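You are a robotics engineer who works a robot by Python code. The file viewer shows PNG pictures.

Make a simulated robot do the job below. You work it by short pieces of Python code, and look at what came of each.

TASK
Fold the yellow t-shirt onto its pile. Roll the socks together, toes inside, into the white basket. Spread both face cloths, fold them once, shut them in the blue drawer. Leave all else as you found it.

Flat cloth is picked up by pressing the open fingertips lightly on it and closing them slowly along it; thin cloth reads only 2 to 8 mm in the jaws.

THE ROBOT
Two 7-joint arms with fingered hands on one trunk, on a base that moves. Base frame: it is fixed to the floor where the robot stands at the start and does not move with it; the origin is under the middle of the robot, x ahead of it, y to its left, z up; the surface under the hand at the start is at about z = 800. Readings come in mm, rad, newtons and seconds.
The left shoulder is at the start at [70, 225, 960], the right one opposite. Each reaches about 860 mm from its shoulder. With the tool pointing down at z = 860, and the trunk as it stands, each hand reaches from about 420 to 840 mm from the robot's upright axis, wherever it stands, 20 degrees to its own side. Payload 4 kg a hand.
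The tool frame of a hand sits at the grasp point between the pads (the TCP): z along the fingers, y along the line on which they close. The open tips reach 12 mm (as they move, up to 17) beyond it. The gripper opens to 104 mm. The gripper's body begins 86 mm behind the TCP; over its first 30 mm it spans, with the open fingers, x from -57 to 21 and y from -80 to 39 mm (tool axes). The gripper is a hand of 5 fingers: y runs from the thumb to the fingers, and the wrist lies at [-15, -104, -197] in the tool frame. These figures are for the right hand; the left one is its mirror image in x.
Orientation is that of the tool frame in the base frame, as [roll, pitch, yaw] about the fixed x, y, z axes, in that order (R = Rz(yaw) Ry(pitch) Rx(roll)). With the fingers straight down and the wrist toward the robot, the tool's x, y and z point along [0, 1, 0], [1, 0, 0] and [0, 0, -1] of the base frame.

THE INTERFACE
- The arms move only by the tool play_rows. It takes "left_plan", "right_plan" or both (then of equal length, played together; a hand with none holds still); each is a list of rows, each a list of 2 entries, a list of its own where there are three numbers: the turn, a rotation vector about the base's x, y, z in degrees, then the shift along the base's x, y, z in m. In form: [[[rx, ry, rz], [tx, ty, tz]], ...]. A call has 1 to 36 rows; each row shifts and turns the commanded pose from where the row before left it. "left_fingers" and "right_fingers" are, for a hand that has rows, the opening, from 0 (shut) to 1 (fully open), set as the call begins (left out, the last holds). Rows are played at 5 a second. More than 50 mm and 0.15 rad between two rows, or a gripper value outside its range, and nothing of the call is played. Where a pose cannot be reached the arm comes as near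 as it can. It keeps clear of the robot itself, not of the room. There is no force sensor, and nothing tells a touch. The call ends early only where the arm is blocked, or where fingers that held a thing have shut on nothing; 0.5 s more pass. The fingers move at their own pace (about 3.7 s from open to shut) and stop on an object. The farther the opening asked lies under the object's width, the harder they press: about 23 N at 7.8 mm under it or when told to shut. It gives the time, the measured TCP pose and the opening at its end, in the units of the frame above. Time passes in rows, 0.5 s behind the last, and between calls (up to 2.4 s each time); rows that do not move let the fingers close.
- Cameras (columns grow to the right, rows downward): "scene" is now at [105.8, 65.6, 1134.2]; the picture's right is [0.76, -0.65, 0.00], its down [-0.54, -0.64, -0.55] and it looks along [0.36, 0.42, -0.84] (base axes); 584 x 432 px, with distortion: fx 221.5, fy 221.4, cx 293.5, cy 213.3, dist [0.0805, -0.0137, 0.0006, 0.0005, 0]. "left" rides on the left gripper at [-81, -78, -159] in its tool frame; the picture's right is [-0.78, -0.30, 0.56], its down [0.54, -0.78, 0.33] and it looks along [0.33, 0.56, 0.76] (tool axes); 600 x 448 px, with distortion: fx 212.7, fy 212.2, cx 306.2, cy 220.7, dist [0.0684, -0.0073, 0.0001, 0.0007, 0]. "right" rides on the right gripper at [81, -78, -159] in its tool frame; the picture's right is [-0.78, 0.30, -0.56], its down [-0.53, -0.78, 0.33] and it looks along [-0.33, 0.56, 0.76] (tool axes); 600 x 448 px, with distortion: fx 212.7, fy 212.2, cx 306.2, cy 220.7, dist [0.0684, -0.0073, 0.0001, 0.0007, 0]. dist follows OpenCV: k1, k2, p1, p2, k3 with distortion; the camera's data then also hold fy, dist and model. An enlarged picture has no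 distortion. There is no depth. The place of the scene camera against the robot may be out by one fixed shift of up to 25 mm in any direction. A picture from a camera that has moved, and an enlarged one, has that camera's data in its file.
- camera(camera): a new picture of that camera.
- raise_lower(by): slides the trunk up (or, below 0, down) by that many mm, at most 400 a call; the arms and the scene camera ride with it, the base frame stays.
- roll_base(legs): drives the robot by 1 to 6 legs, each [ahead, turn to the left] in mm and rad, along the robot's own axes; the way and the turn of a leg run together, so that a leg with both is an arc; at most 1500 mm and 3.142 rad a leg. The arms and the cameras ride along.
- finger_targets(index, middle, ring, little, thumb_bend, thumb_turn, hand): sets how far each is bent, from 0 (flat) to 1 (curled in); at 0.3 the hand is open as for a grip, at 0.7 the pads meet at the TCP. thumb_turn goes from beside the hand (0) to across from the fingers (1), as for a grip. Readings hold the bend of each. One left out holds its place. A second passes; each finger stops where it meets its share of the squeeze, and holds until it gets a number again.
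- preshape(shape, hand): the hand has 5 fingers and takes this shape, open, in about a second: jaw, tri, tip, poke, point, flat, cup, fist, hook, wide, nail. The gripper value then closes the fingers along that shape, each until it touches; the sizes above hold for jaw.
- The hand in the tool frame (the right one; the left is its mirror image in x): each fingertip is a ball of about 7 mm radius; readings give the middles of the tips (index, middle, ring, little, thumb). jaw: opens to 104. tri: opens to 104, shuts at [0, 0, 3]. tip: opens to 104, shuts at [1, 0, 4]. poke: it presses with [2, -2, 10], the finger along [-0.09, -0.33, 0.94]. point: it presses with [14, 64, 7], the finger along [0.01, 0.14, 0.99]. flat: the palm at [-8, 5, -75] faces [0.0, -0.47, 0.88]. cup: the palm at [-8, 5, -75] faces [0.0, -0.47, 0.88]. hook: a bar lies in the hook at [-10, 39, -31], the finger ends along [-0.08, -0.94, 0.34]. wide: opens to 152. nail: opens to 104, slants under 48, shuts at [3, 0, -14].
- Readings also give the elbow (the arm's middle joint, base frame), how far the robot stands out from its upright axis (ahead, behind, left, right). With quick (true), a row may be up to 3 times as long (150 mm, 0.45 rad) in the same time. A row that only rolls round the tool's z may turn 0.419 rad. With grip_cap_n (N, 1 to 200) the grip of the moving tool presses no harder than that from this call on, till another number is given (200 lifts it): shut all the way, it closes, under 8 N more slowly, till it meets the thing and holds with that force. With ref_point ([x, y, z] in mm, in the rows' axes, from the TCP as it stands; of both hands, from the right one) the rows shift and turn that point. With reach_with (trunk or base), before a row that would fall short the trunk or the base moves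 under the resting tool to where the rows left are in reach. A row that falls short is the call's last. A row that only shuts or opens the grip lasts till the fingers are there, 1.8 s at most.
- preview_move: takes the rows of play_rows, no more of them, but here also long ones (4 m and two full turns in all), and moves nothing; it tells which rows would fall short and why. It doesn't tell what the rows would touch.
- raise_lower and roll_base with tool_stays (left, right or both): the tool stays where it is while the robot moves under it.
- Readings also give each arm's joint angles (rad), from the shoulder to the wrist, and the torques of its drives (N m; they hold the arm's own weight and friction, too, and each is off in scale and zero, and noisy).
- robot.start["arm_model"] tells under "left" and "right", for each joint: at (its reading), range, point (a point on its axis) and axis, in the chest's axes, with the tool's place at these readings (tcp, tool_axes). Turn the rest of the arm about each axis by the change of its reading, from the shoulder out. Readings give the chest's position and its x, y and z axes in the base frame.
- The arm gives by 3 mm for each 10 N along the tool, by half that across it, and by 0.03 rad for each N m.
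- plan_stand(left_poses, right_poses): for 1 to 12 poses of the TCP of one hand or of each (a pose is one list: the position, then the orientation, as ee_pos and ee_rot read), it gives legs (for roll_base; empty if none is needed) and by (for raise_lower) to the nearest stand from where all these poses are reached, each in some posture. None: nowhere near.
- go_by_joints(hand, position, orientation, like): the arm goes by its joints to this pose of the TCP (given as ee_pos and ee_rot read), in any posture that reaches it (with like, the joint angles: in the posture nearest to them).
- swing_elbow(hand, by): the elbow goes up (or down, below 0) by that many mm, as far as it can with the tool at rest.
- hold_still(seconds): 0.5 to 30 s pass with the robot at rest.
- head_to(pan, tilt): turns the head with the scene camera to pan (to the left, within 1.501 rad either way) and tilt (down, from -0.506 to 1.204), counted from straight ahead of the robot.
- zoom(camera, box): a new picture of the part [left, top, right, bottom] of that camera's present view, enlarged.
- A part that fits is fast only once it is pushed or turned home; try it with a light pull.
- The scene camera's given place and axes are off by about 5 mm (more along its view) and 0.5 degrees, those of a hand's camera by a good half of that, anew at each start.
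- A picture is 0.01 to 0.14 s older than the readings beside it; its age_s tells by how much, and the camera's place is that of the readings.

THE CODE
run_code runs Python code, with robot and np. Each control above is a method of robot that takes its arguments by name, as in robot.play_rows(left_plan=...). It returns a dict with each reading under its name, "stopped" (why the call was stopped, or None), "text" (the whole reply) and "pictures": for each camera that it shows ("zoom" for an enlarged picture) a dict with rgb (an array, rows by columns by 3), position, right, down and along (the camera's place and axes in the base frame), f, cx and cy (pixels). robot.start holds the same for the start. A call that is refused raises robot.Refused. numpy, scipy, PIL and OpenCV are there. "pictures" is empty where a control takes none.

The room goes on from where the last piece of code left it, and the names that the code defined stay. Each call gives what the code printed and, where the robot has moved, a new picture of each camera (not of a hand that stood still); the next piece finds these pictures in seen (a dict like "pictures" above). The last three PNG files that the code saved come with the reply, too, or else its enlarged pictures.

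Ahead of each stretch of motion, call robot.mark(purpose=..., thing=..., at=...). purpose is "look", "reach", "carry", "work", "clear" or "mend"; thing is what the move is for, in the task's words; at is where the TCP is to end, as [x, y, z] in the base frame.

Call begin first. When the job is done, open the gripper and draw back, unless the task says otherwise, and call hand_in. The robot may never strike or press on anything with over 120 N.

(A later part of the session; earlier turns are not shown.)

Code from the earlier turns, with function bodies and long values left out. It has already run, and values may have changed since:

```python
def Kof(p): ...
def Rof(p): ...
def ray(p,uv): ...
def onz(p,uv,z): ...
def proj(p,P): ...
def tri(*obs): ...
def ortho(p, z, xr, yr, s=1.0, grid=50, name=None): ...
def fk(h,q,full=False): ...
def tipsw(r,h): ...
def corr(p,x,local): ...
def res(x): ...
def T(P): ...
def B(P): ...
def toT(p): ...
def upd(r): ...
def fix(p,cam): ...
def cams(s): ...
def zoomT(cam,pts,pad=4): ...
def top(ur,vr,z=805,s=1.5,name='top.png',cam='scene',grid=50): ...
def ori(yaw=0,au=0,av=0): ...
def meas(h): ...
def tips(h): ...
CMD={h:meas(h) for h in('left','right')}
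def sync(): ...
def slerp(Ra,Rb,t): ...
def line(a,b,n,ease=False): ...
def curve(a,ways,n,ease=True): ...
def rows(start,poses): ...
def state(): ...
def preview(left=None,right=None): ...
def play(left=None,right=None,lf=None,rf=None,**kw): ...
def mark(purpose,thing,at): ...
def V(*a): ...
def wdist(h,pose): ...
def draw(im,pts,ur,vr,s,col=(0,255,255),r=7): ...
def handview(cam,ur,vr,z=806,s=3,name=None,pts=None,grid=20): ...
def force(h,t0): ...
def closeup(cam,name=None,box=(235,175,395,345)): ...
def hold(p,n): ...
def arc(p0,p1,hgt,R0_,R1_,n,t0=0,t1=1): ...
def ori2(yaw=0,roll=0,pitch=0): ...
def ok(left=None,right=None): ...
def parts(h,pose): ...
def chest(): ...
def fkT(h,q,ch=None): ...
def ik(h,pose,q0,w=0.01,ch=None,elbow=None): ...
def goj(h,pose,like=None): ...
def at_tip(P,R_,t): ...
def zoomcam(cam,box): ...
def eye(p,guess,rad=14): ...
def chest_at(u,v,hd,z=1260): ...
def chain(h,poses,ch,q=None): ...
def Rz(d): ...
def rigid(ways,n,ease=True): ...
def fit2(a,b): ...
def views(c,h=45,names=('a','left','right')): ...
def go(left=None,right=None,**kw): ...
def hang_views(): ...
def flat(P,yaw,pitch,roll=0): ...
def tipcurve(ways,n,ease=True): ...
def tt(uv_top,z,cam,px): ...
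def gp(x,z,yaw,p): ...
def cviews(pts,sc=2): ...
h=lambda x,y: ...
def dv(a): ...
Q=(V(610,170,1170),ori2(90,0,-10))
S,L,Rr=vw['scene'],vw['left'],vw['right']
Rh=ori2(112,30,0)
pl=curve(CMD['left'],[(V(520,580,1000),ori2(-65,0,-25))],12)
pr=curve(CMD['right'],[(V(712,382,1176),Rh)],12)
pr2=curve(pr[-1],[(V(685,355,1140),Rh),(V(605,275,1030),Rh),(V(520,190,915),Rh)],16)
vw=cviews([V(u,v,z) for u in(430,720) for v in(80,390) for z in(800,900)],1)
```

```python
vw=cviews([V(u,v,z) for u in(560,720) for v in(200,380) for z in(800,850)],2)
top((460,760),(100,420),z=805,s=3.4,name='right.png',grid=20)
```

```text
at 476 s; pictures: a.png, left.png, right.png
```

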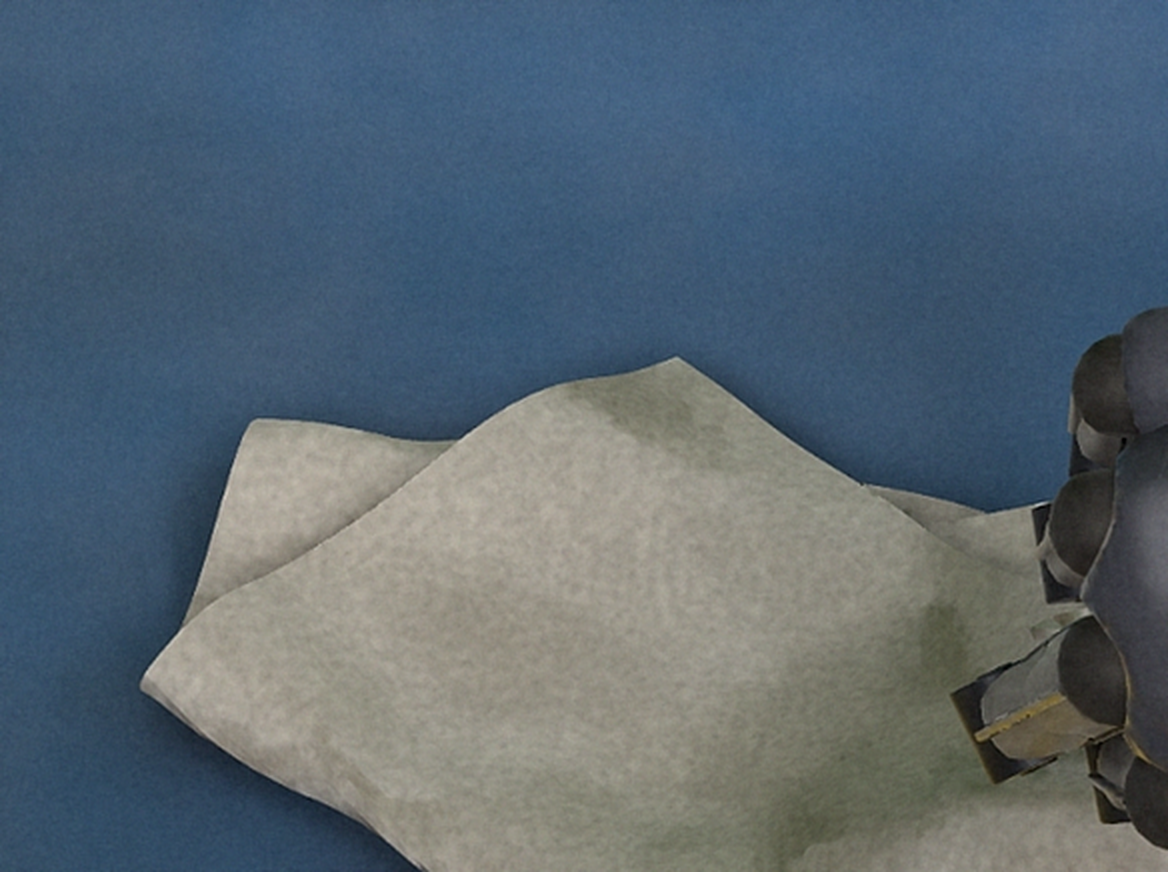

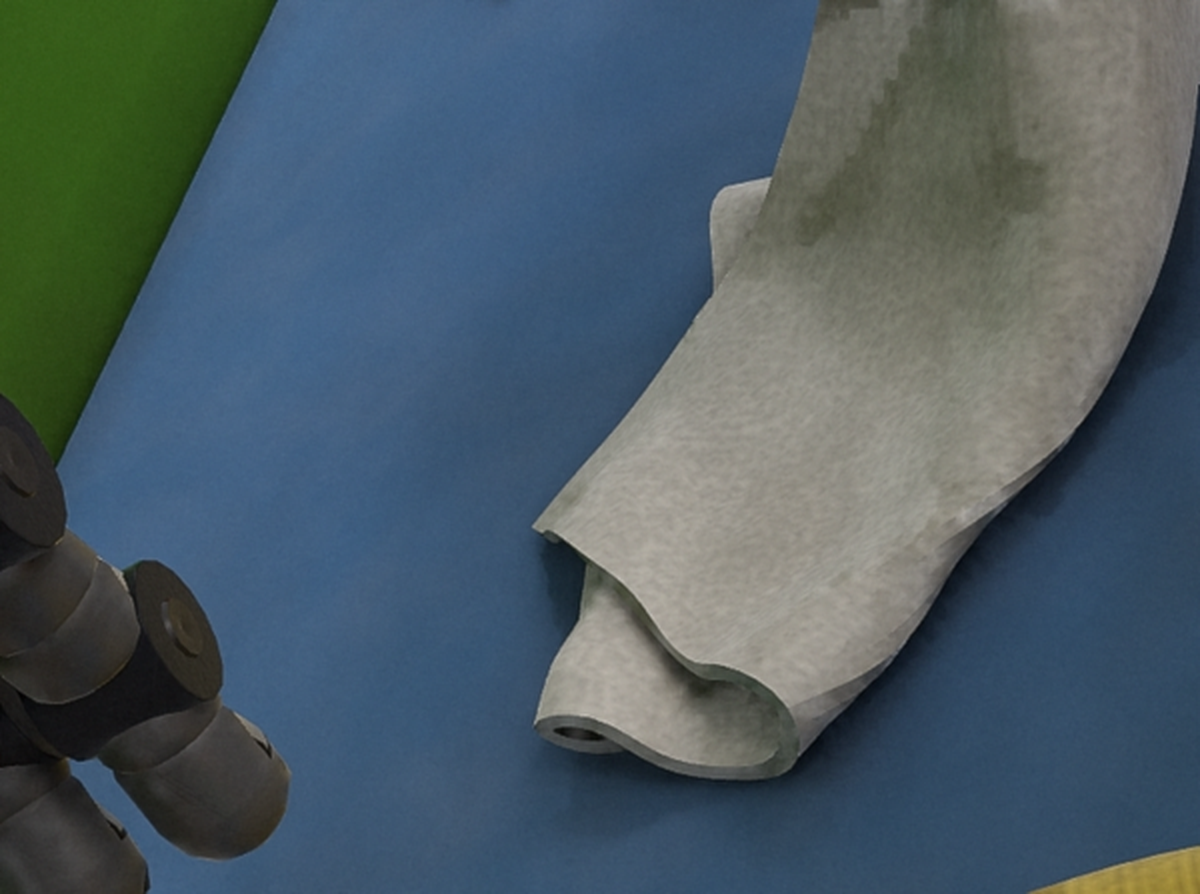

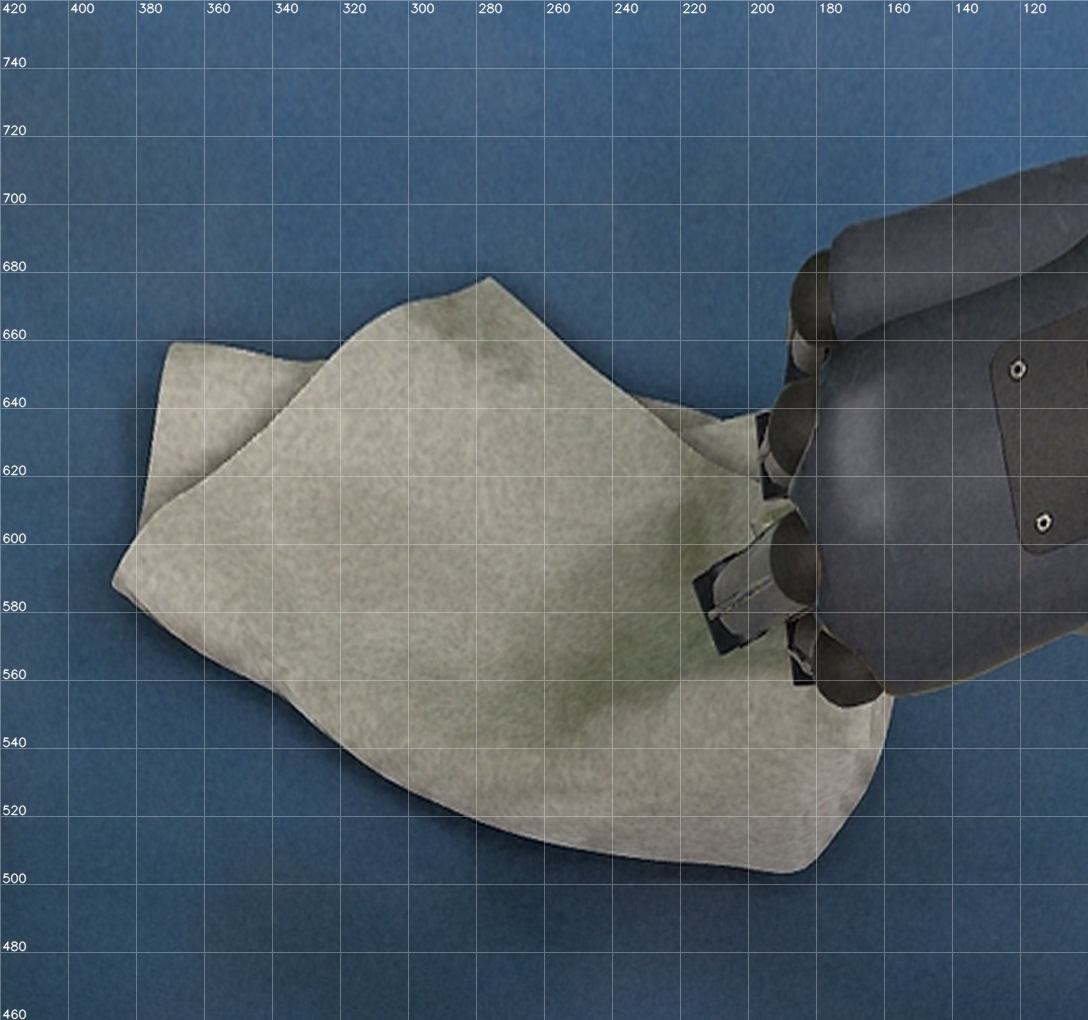

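```python
mark('work','face cloths',V(785,35,838))
pr=curve(CMD['right'],[(V(650,120,915),ori2(95,15,0)),(V(745,70,865),ori2(78,8,0)),(V(785,35,838),ori2(70,6,0))],14)
pl=curve(CMD['left'],[(V(650,370,930),ori2(-62,0,-12))],14)
go(left=pl,right=pr)
state()
vw=cviews([V(u,v,z) for u in(560,800) for v in(50,340) for z in(800,850)],2)
top((480,840),(-20,400),z=805,s=2.8,name='a.png',grid=20)
```

```text
left at [650.4 370.6 929.1] err [ 0.4  0.6 -0.9] rot err [-0.1 -0.2 -0.1] gap 29.7 bend [0.58, 0.58, 0.95, 0.96, 0.59, 1.0] elbow [ 400.  687. 1257.]
right at [784.2  35.2 837.2] err [-0.8  0.2 -0.8] rot err [0.1 0.3 0.3] gap 0.0 bend [0.7, 0.7, 1.0, 1.0, 0.69, 1.0] elbow [ 438.  -80. 1085.]
at 480 s; pictures: scene, right, left, left.png, right.png, a.png
```

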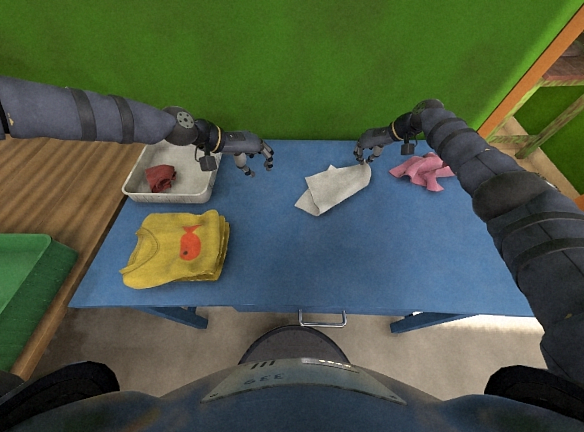

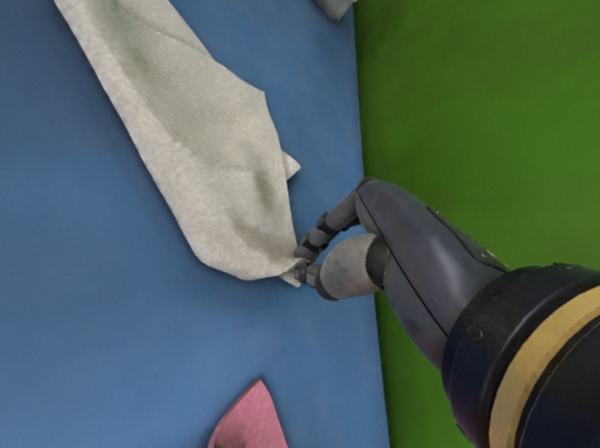

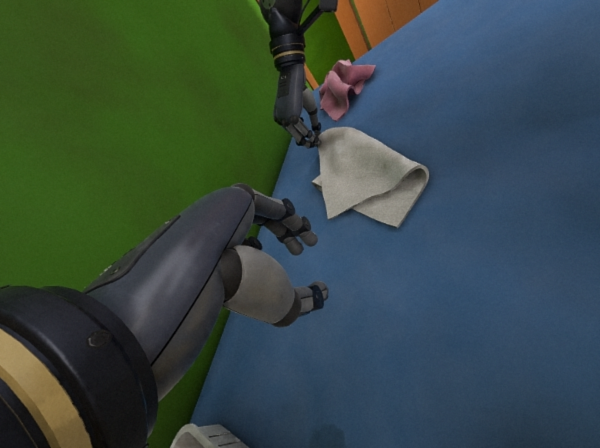

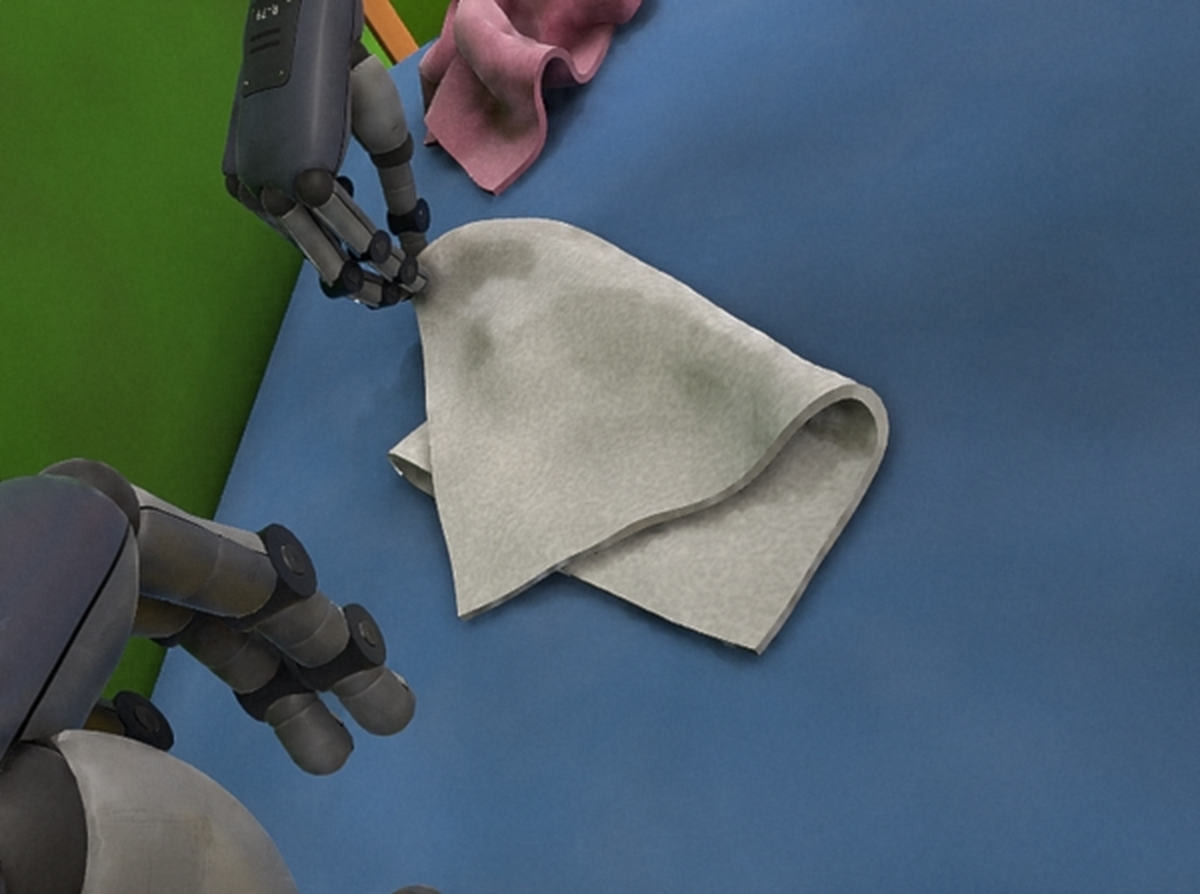

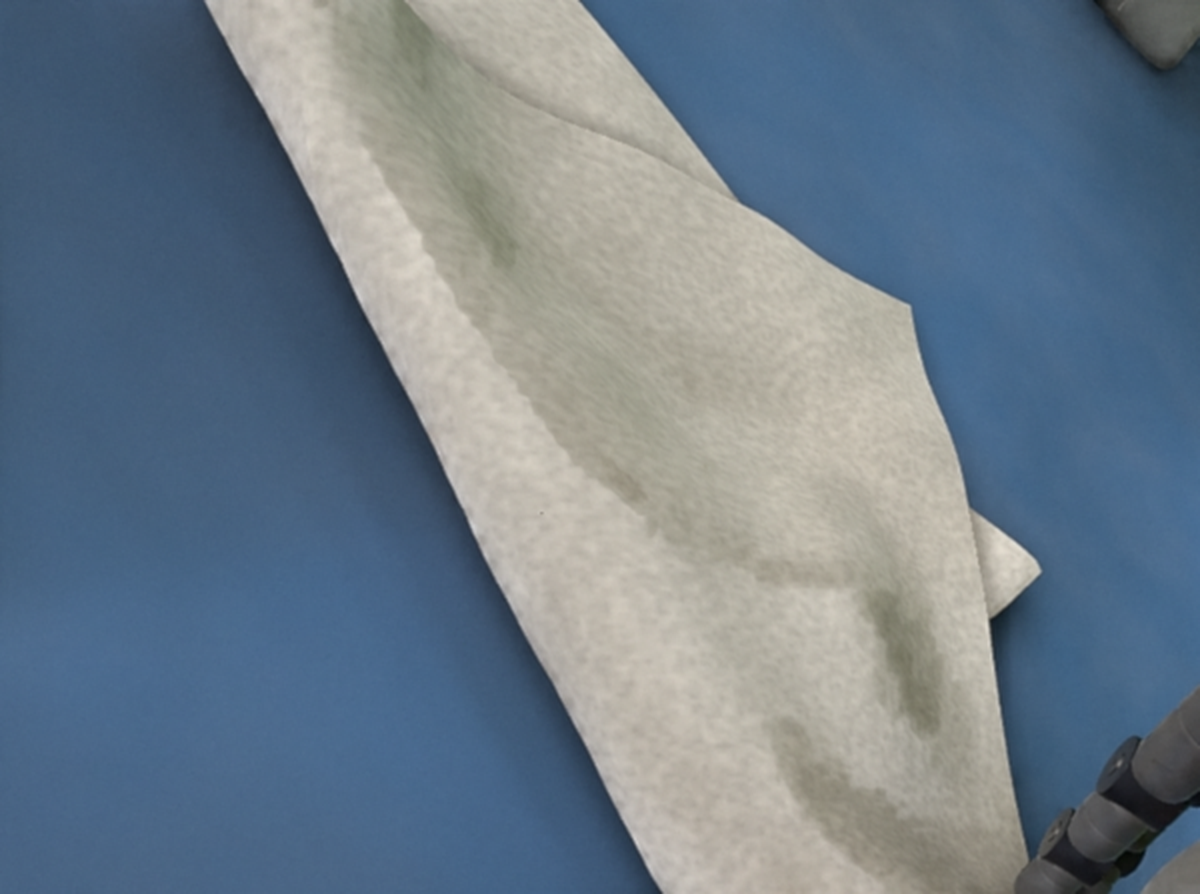

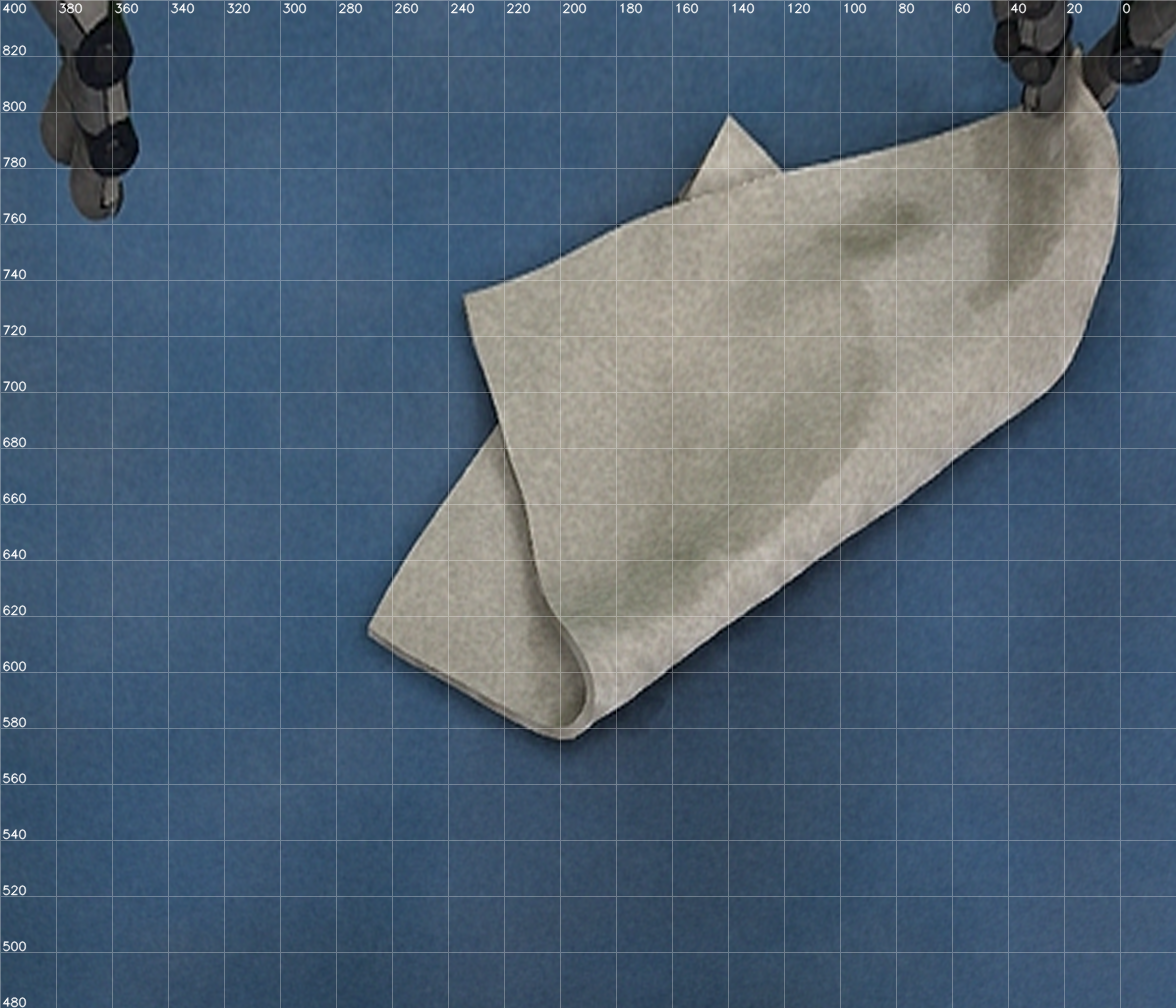

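```python
Rl=ori2(-62,0,-1);Pl=V(728.5,223.5,812)+dv(-62)*18.5
mark('reach','face cloths',Pl)
go(left=curve(CMD['left'],[(Pl+V(-4,10,35),Rl),(Pl,Rl)],10),lf=0.225)
state();print(tips('left')[[0,1,4]].round(1))
mark('work','face cloths',Pl)
Pl2=Pl+dv(-62)*2
go(left=line((Pl,Rl),(Pl2,Rl),6)+hold((Pl2,Rl),1),lf=0)
state()
go(left=line(CMD['left'],(Pl2+V(0,0,55),Rl),4,True),right=line(CMD['right'],(CMD['right'][0]+V(0,0,28),CMD['right'][1]),4,True))
state()
vw=cviews([V(u,v,z) for u in(620,800) for v in(30,280) for z in(800,880)],1)
```

```text
left at [738.2 207.2 814.8] err [1.  0.  2.8] rot err [-0.1 -0.1 -0. ] gap 23.2 bend [0.63, 0.61, 0.95, 0.96, 0.61, 1.0] elbow [ 470.  463. 1147.]
right at [783.1  35.  838. ] err [-1.9 -0.   0. ] rot err [0.  0.1 0.3] gap 0.0 bend [0.7, 0.7, 1.0, 1.0, 0.69, 1.0] elbow [ 438.  -80. 1084.]
[[739.1 188.9 812.2]
 [755.3 194.6 811.4]
 [729.1 224.6 811.1]]
left at [739.7 206.  813.9] err [1.6 0.6 1.9] rot err [-0. -0. -0.] gap 0.0 bend [0.71, 0.72, 1.0, 1.0, 0.7, 1.0] elbow [ 469.  463. 1141.]
right at [783.6  35.2 837.5] err [-1.4  0.2 -0.5] rot err [0.1 0.2 0.3] gap 0.0 bend [0.7, 0.7, 1.0, 1.0, 0.69, 1.0] elbow [ 438.  -80. 1084.]
left at [739.6 205.8 866.6] err [ 1.5  0.4 -0.4] rot err [ 0.1  0.1 -0. ] gap 0.0 bend [0.7, 0.72, 1.0, 1.0, 0.7, 1.0] elbow [ 475.  479. 1186.]
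right at [784.7  34.5 864.9] err [-0.3 -0.5 -1.1] rot err [-0.   0.2  0.3] gap 0.0 bend [0.7, 0.7, 1.0, 1.0, 0.69, 1.0] elbow [ 438.  -93. 1096.]
at 486 s; pictures: scene, right, left, a.png, left.png, right.png
```

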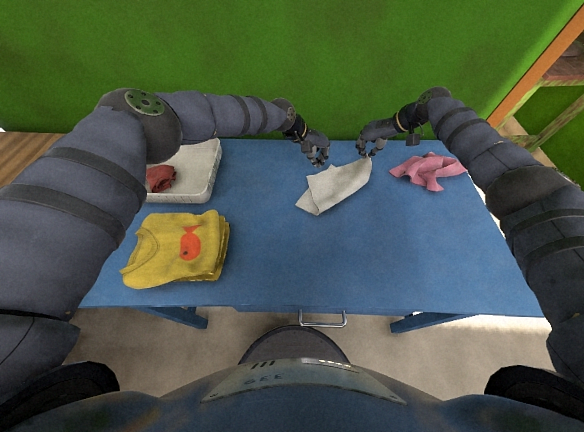

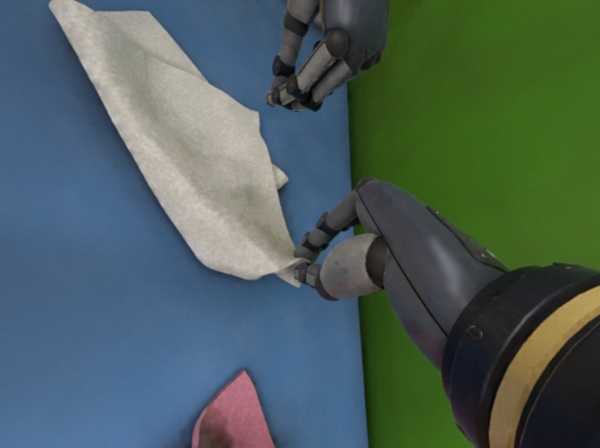

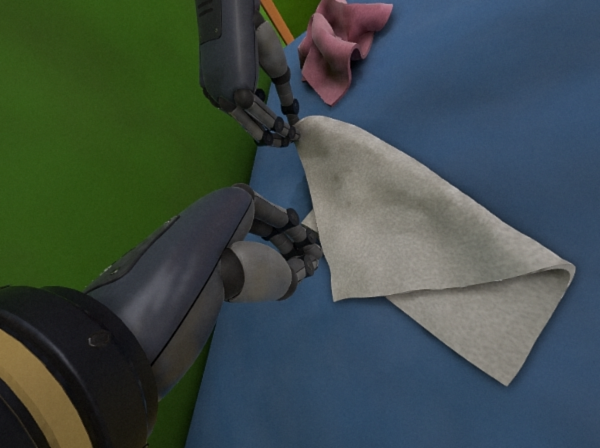

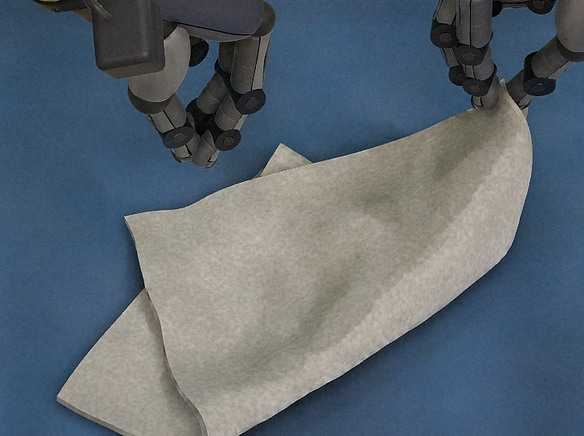

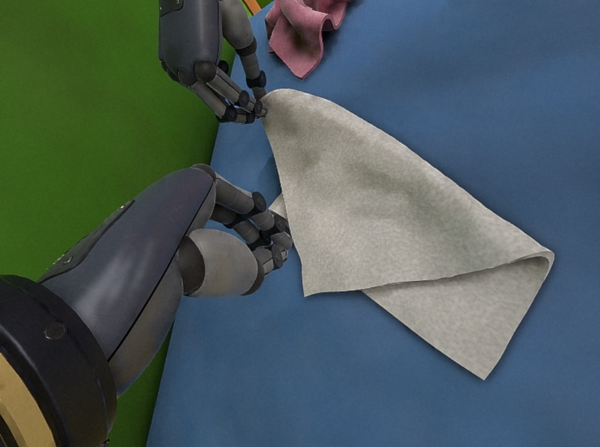

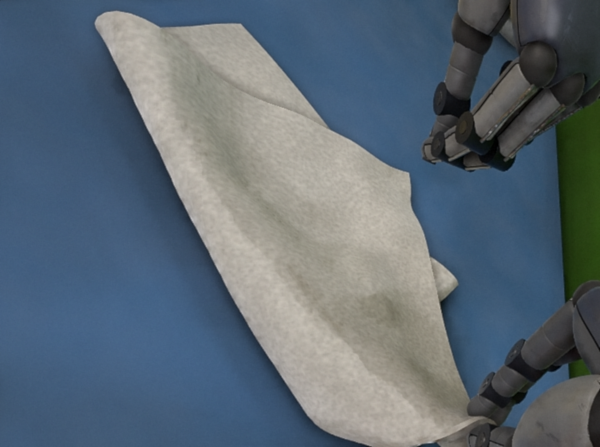

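```python
S,L,Rr=vw['scene'],vw['left'],vw['right']
C,e=tri((S,(125,216)),(L,(304,296)),(Rr,(410,172)));print(C,e)
print(onz(S,[(165,210),(215,193),(255,178),(146,288)],808).round())
Pt=V(C[0],C[1],811)+dv(-68)*8+dv(-160)*11
Rl=ori2(-69,0,-2);Pl=Pt+dv(-69)*32+V(0,0,0.8)
mark('mend','face cloths',Pl)
go(left=curve(CMD['left'],[(Pl+V(0,0,30),Rl)],6)+hold((Pl+V(0,0,30),Rl),2)+line((Pl+V(0,0,30),Rl),(Pl,Rl),4,True),lf=0.48)
state();print(tips('left')[[0,1,4]].round(1))
Pl2=Pl+dv(-69)*10+V(0,0,-1)
go(left=line((Pl,Rl),(Pl2,ori(-69)),10)+hold((Pl2,ori(-69)),1),lf=0)
state()
go(left=line(CMD['left'],(Pl2+V(0,0,55),ori(-69)),4,True))
state()
vw=cviews([V(u,v,z) for u in(620,800) for v in(30,280) for z in(800,880)],1)
```

```text
[742.4 232.5 806.4] [2.7, 1.6, 1.6]
[[744. 208. 808.]
 [757. 179. 808.]
 [769. 156. 808.]
 [687. 220. 808.]]
left at [747.5 190.9 816.6] err [ 1.  -0.6  4.8] rot err [-0.6 -0.1 -0.1] gap 49.4 bend [0.52, 0.5, 0.95, 0.96, 0.51, 1.0] elbow [ 456.  424. 1111.]
right at [783.4  35.1 865.8] err [-1.6  0.1 -0.2] rot err [0.1 0.2 0.3] gap 0.0 bend [0.7, 0.7, 1.0, 1.0, 0.69, 1.0] elbow [ 438.  -94. 1096.]
[[751.2 159.2 813.9]
 [767.4 163.4 814.4]
 [735.8 221.1 812.2]]
['left hand would fall short: row 7 (row 7: joint 4 at its end (1 is at the shoulder); short by 3.0 mm and 0.0 rad; the last pose is in reach with the trunk moved by -50.0 ']
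Traceback (most recent call last):
  File "code164", line 10, in <module>
    go(left=line((Pl,Rl),(Pl2,ori(-69)),10)+hold((Pl2,ori(-69)),1),lf=0)
    ~~^^^^^^^^^^^^^^^^^^^^^^^^^^^^^^^^^^^^^^^^^^^^^^^^^^^^^^^^^^^^^^^^^^
  File "code87", line 4, in go
    if o!=['every row is in reach']: print(o);raise RuntimeError('not in reach')
                                              ^^^^^^^^^^^^^^^^^^^^^^^^^^^^^^^^^^
RuntimeError: not in reach
at 490 s; pictures: scene, left
```

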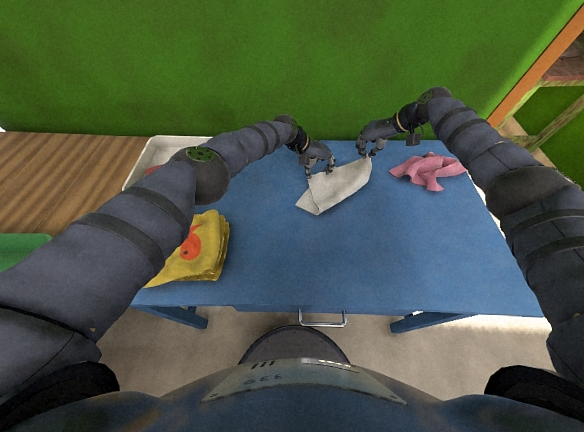

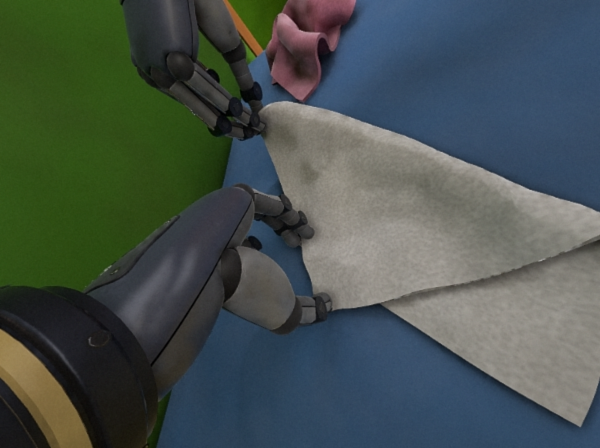

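```python
Pl2=Pl+V(-3,1,-0.8);Rl2=ori2(-69,0,-1)
Pr=CMD['right'][0];Rr_=CMD['right'][1];Pr2=Pr+V(-8,22,-15)
go(left=line((Pl,Rl),(Pl2,Rl2),10)+hold((Pl2,Rl2),1),right=line((Pr,Rr_),(Pr2,Rr_),6)+hold((Pr2,Rr_),5),lf=0)
state()
go(left=line(CMD['left'],(Pl2+V(-6,8,55),Rl2),4,True),right=line(CMD['right'],(Pr2+V(-5,-5,15),Rr_),4,True))
state()
vw=cviews([V(u,v,z) for u in(620,800) for v in(30,280) for z in(800,880)],1)
```

```text
left at [746.9 190.9 816.7] err [ 3.4 -1.5  5.7] rot err [-1.1 -0.2  0.3] gap 0.0 bend [0.54, 0.75, 0.98, 0.99, 0.7, 1.0] elbow [ 457.  427. 1113.]
right at [775.9  56.6 849.8] err [-1.1 -0.4 -1.2] rot err [0.1 0.2 0.3] gap 0.0 bend [0.7, 0.7, 1.0, 1.0, 0.69, 1.0] elbow [ 433.  -93. 1084.]
left at [739.1 201.2 864.8] err [ 1.6  0.7 -1.2] rot err [-0.2  0.1  0.1] gap 0.0 bend [0.54, 0.75, 1.0, 1.0, 0.7, 1.0] elbow [ 469.  481. 1140.]
right at [771.2  51.8 865.5] err [-0.8 -0.2 -0.5] rot err [0.1 0.2 0.3] gap 0.0 bend [0.7, 0.7, 1.0, 1.0, 0.69, 1.0] elbow [ 428. -106. 1089.]
at 495 s; pictures: scene, right, left, a.png, left.png, right.png
```

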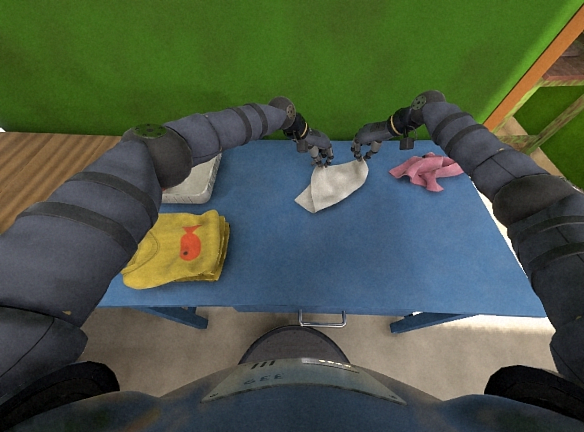

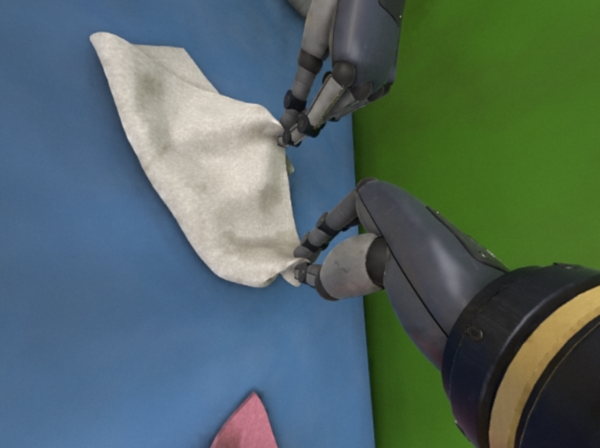

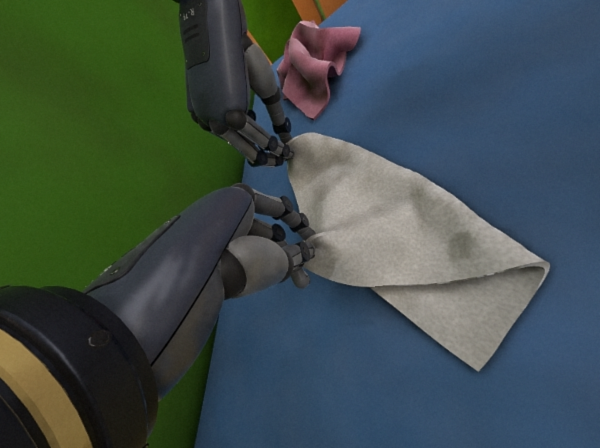

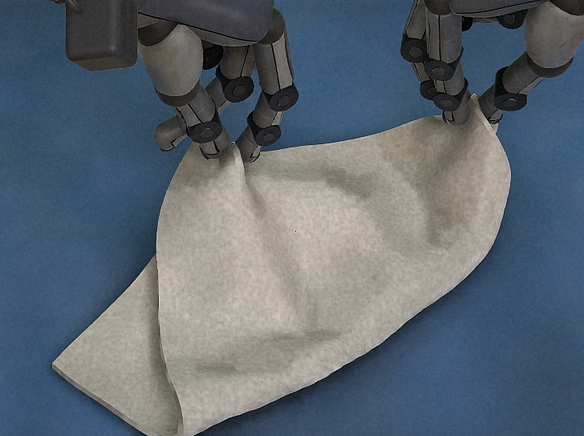

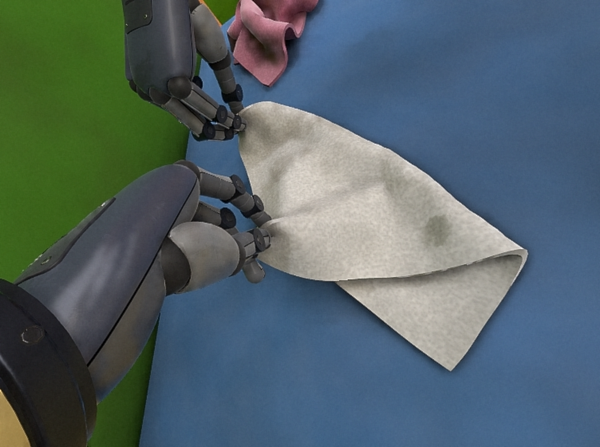

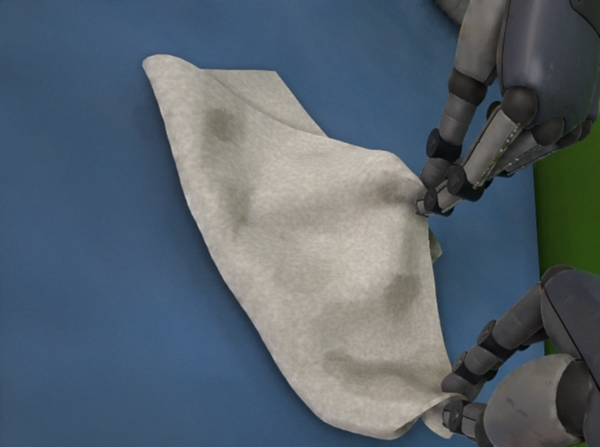

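```python
M=(CMD['left'][0]+CMD['right'][0])/2
pl,pr=rigid([(M+V(-90,45,120),-5),(V(480,285,1085),-12)],18)
pl=[(P+V(0,10*(i+1)/18,0),R_) for i,(P,R_) in enumerate(pl)]
mark('work','face cloths',pl[-1][0])
go(left=pl,right=pr,lf=0)
state()
vw=cviews([V(u,v,z) for u in(420,560) for v in(130,440) for z in(800,1100)],1)
```

```text
left at [ 480.1  372.3 1084.1] err [ 1.5  1.1 -0.9] rot err [-0.  -0.   0.3] gap 0.0 bend [0.54, 0.75, 1.0, 1.0, 0.7, 1.0] elbow [ 325.  752. 1275.]
right at [ 480.5  209.3 1084.7] err [-0.9  0.5 -0.3] rot err [-0.   0.1  0.2] gap 0.0 bend [0.7, 0.7, 1.0, 1.0, 0.69, 1.0] elbow [ 413. -166. 1170.]
at 499 s; pictures: scene, right, left, a.png, left.png, right.png
```

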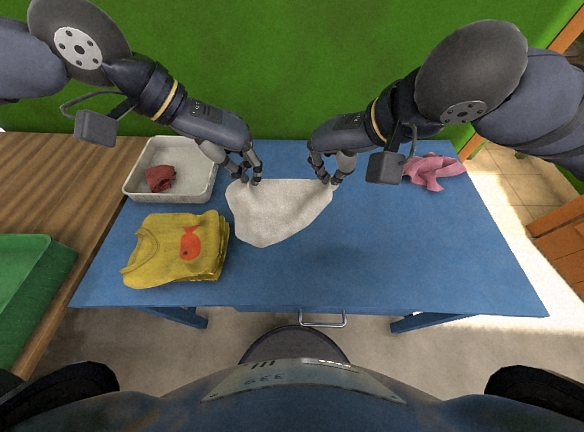

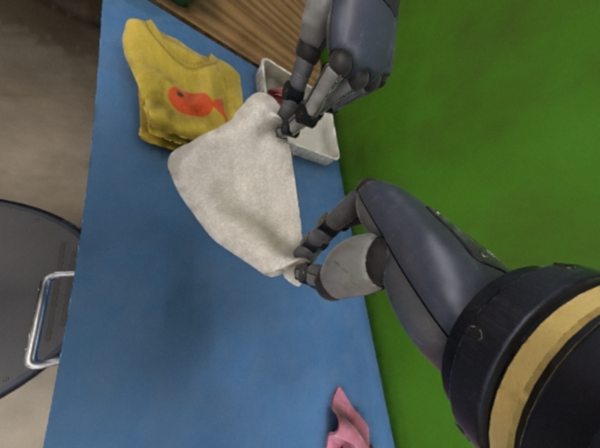

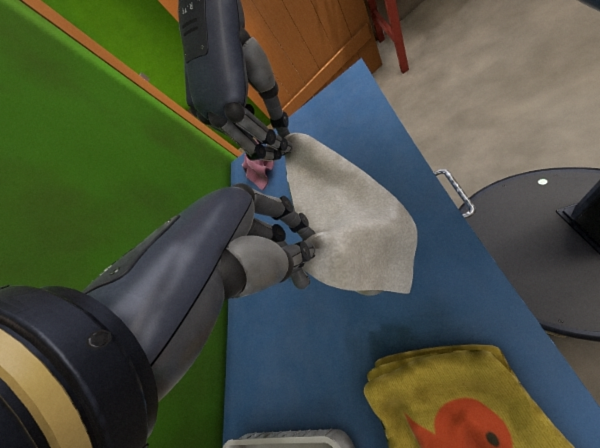

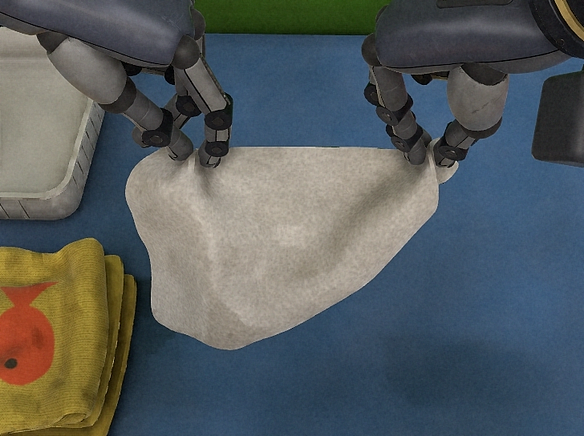

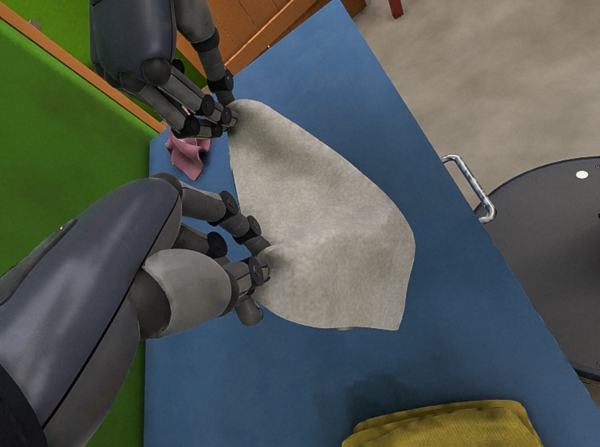

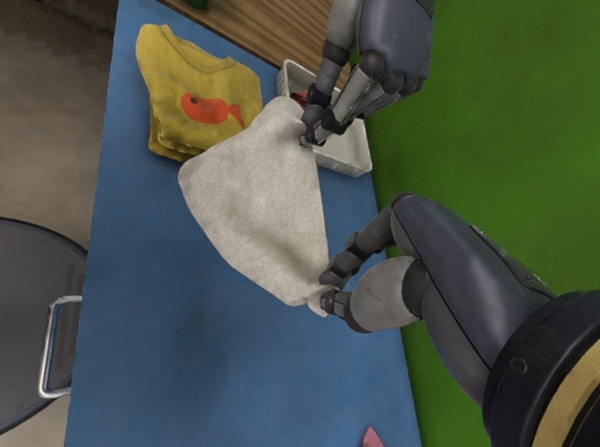

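```python
S,L,Rr=vw['scene'],vw['left'],vw['right']
print('bottom',tri((S,(232,350)),(L,(415,240)),(Rr,(180,185))))
print('left low',tri((S,(153,315)),(L,(399,329)),(Rr,(190,158))))
print('left top',tri((S,(126,190)),(Rr,(285,98))))
print(tips('left').round())
vw=cviews([V(u,v,z) for u in(450,520) for v in(330,420) for z in(1030,1110)],2)
```

```text
bottom (array([393.2, 332.5, 966. ]), [1.7, 1.9, 0.3])
left low (array([424. , 393.4, 940.9]), [10.0, 9.8, 19.0])
left top (array([ 461.8,  393.7, 1066.8]), [3.3, 3.3])
[[ 477.  343. 1081.]
 [ 488.  384. 1086.]
 [ 504.  383. 1149.]
 [ 515.  385. 1155.]
 [ 478.  360. 1085.]]
at 502 s; pictures: a.png, left.png, right.png
```

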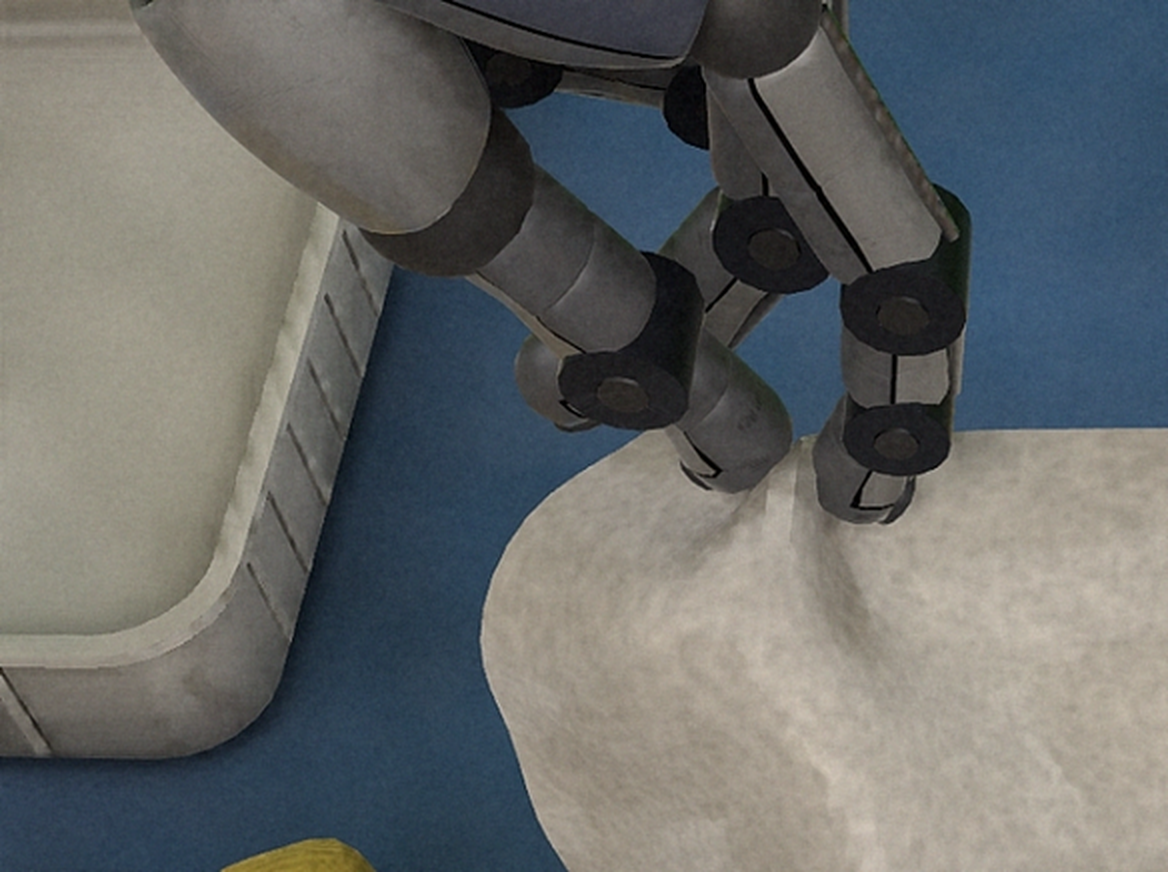

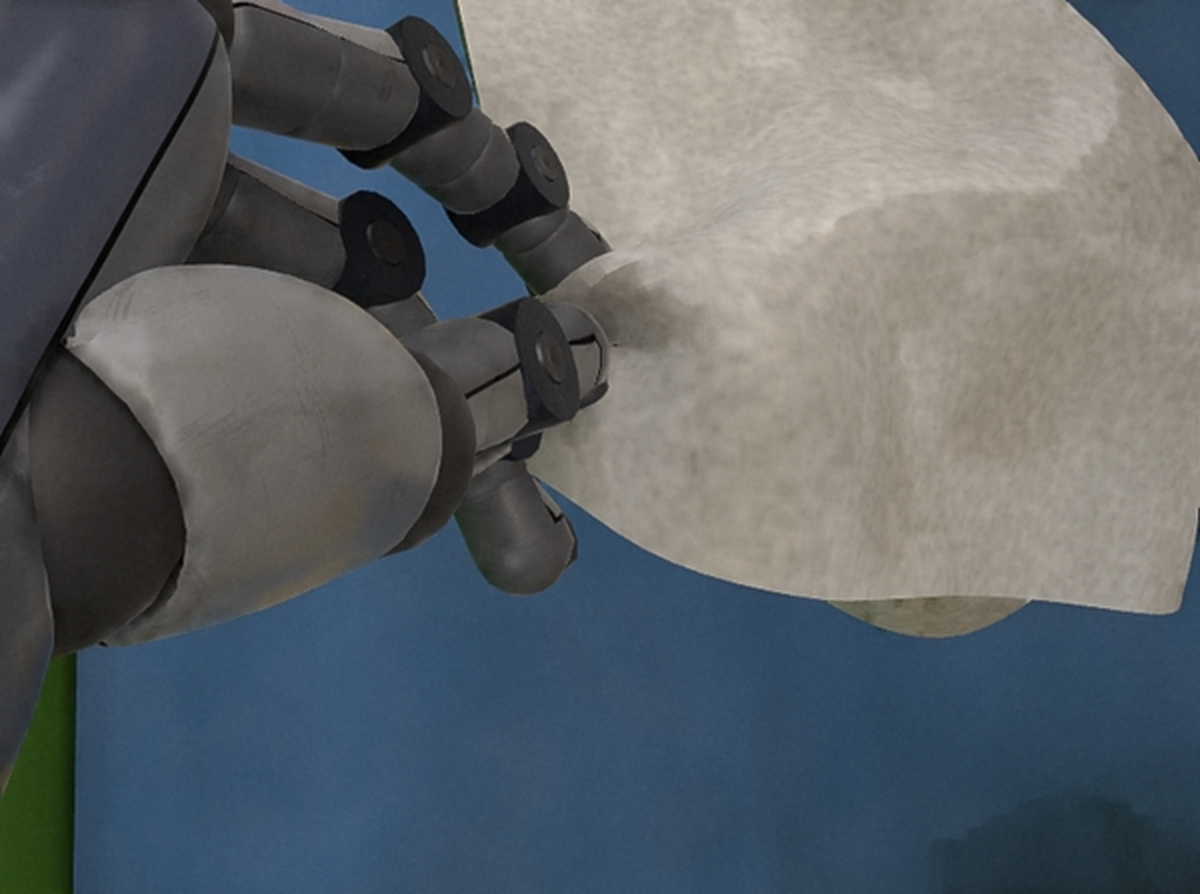

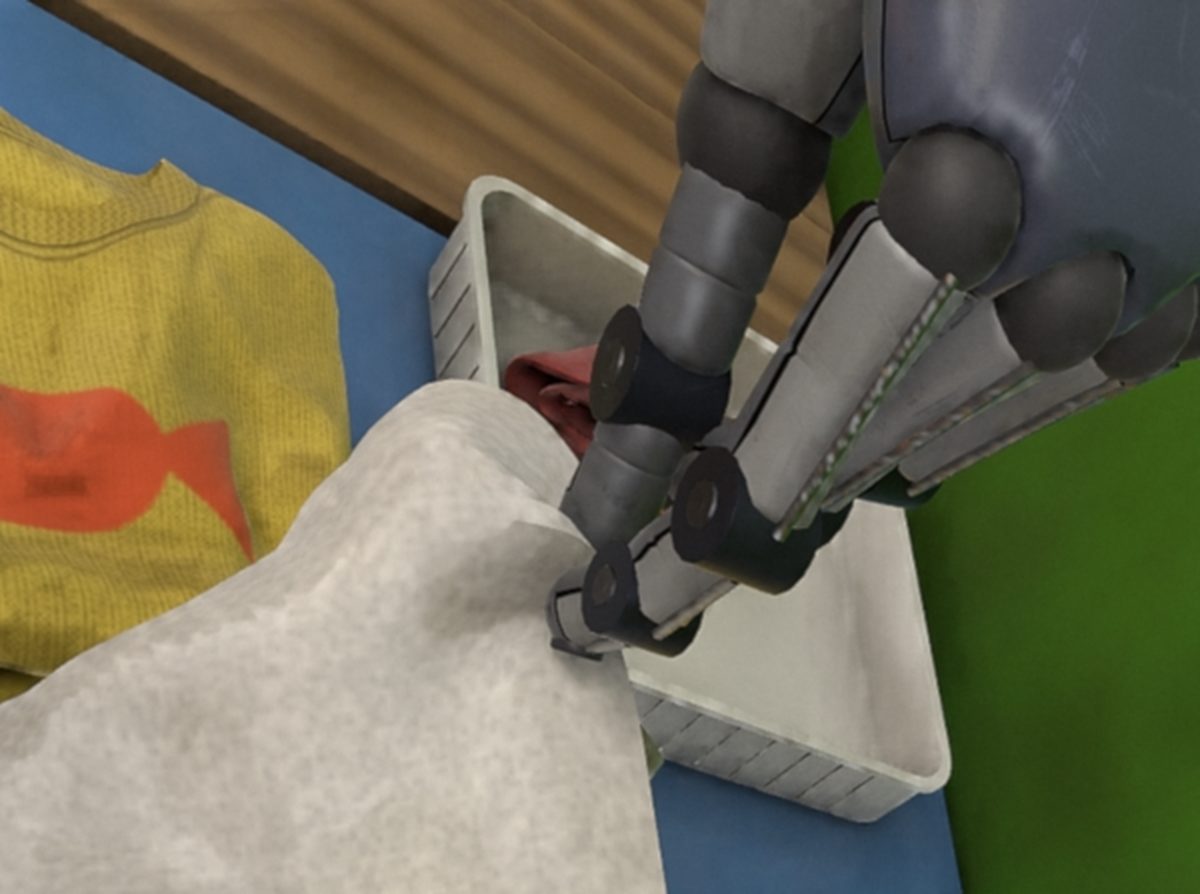

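```python
mark('mend','face cloths',V(640,330,1000))
Rr_=ori2(85,0,-10)
pr=curve(CMD['right'],[(V(500,175,1175),Rr_)],8)
pl=curve(CMD['left'],[(V(505,275,1045),ori2(-85,0,-25))],8)
print(ok(pl,pr))
go(left=pl,right=pr)
pl=hold(CMD['left'],2)+curve(CMD['left'],[(V(540,320,1045),ori2(-85,15,-22)),(V(640,300,1000),ori2(-85,45,-10))],12)
go(left=pl,lf=0.7)
state()
vw=cviews([V(u,v,z) for u in(420,600) for v in(80,280) for z in(800,1150)],2)
```

```text
['every row is in reach']
['left hand would fall short: row 14 (row 14: the arm is stretched; short by 4.0 mm and 0.017 rad; the last pose is in reach with the trunk moved by -50.0 mm; with reach_wi']
Traceback (most recent call last):
  File "code168", line 8, in <module>
    go(left=pl,lf=0.7)
    ~~^^^^^^^^^^^^^^^^
  File "code87", line 4, in go
    if o!=['every row is in reach']: print(o);raise RuntimeError('not in reach')
                                              ^^^^^^^^^^^^^^^^^^^^^^^^^^^^^^^^^^
RuntimeError: not in reach
at 504 s; pictures: scene, right, left
```

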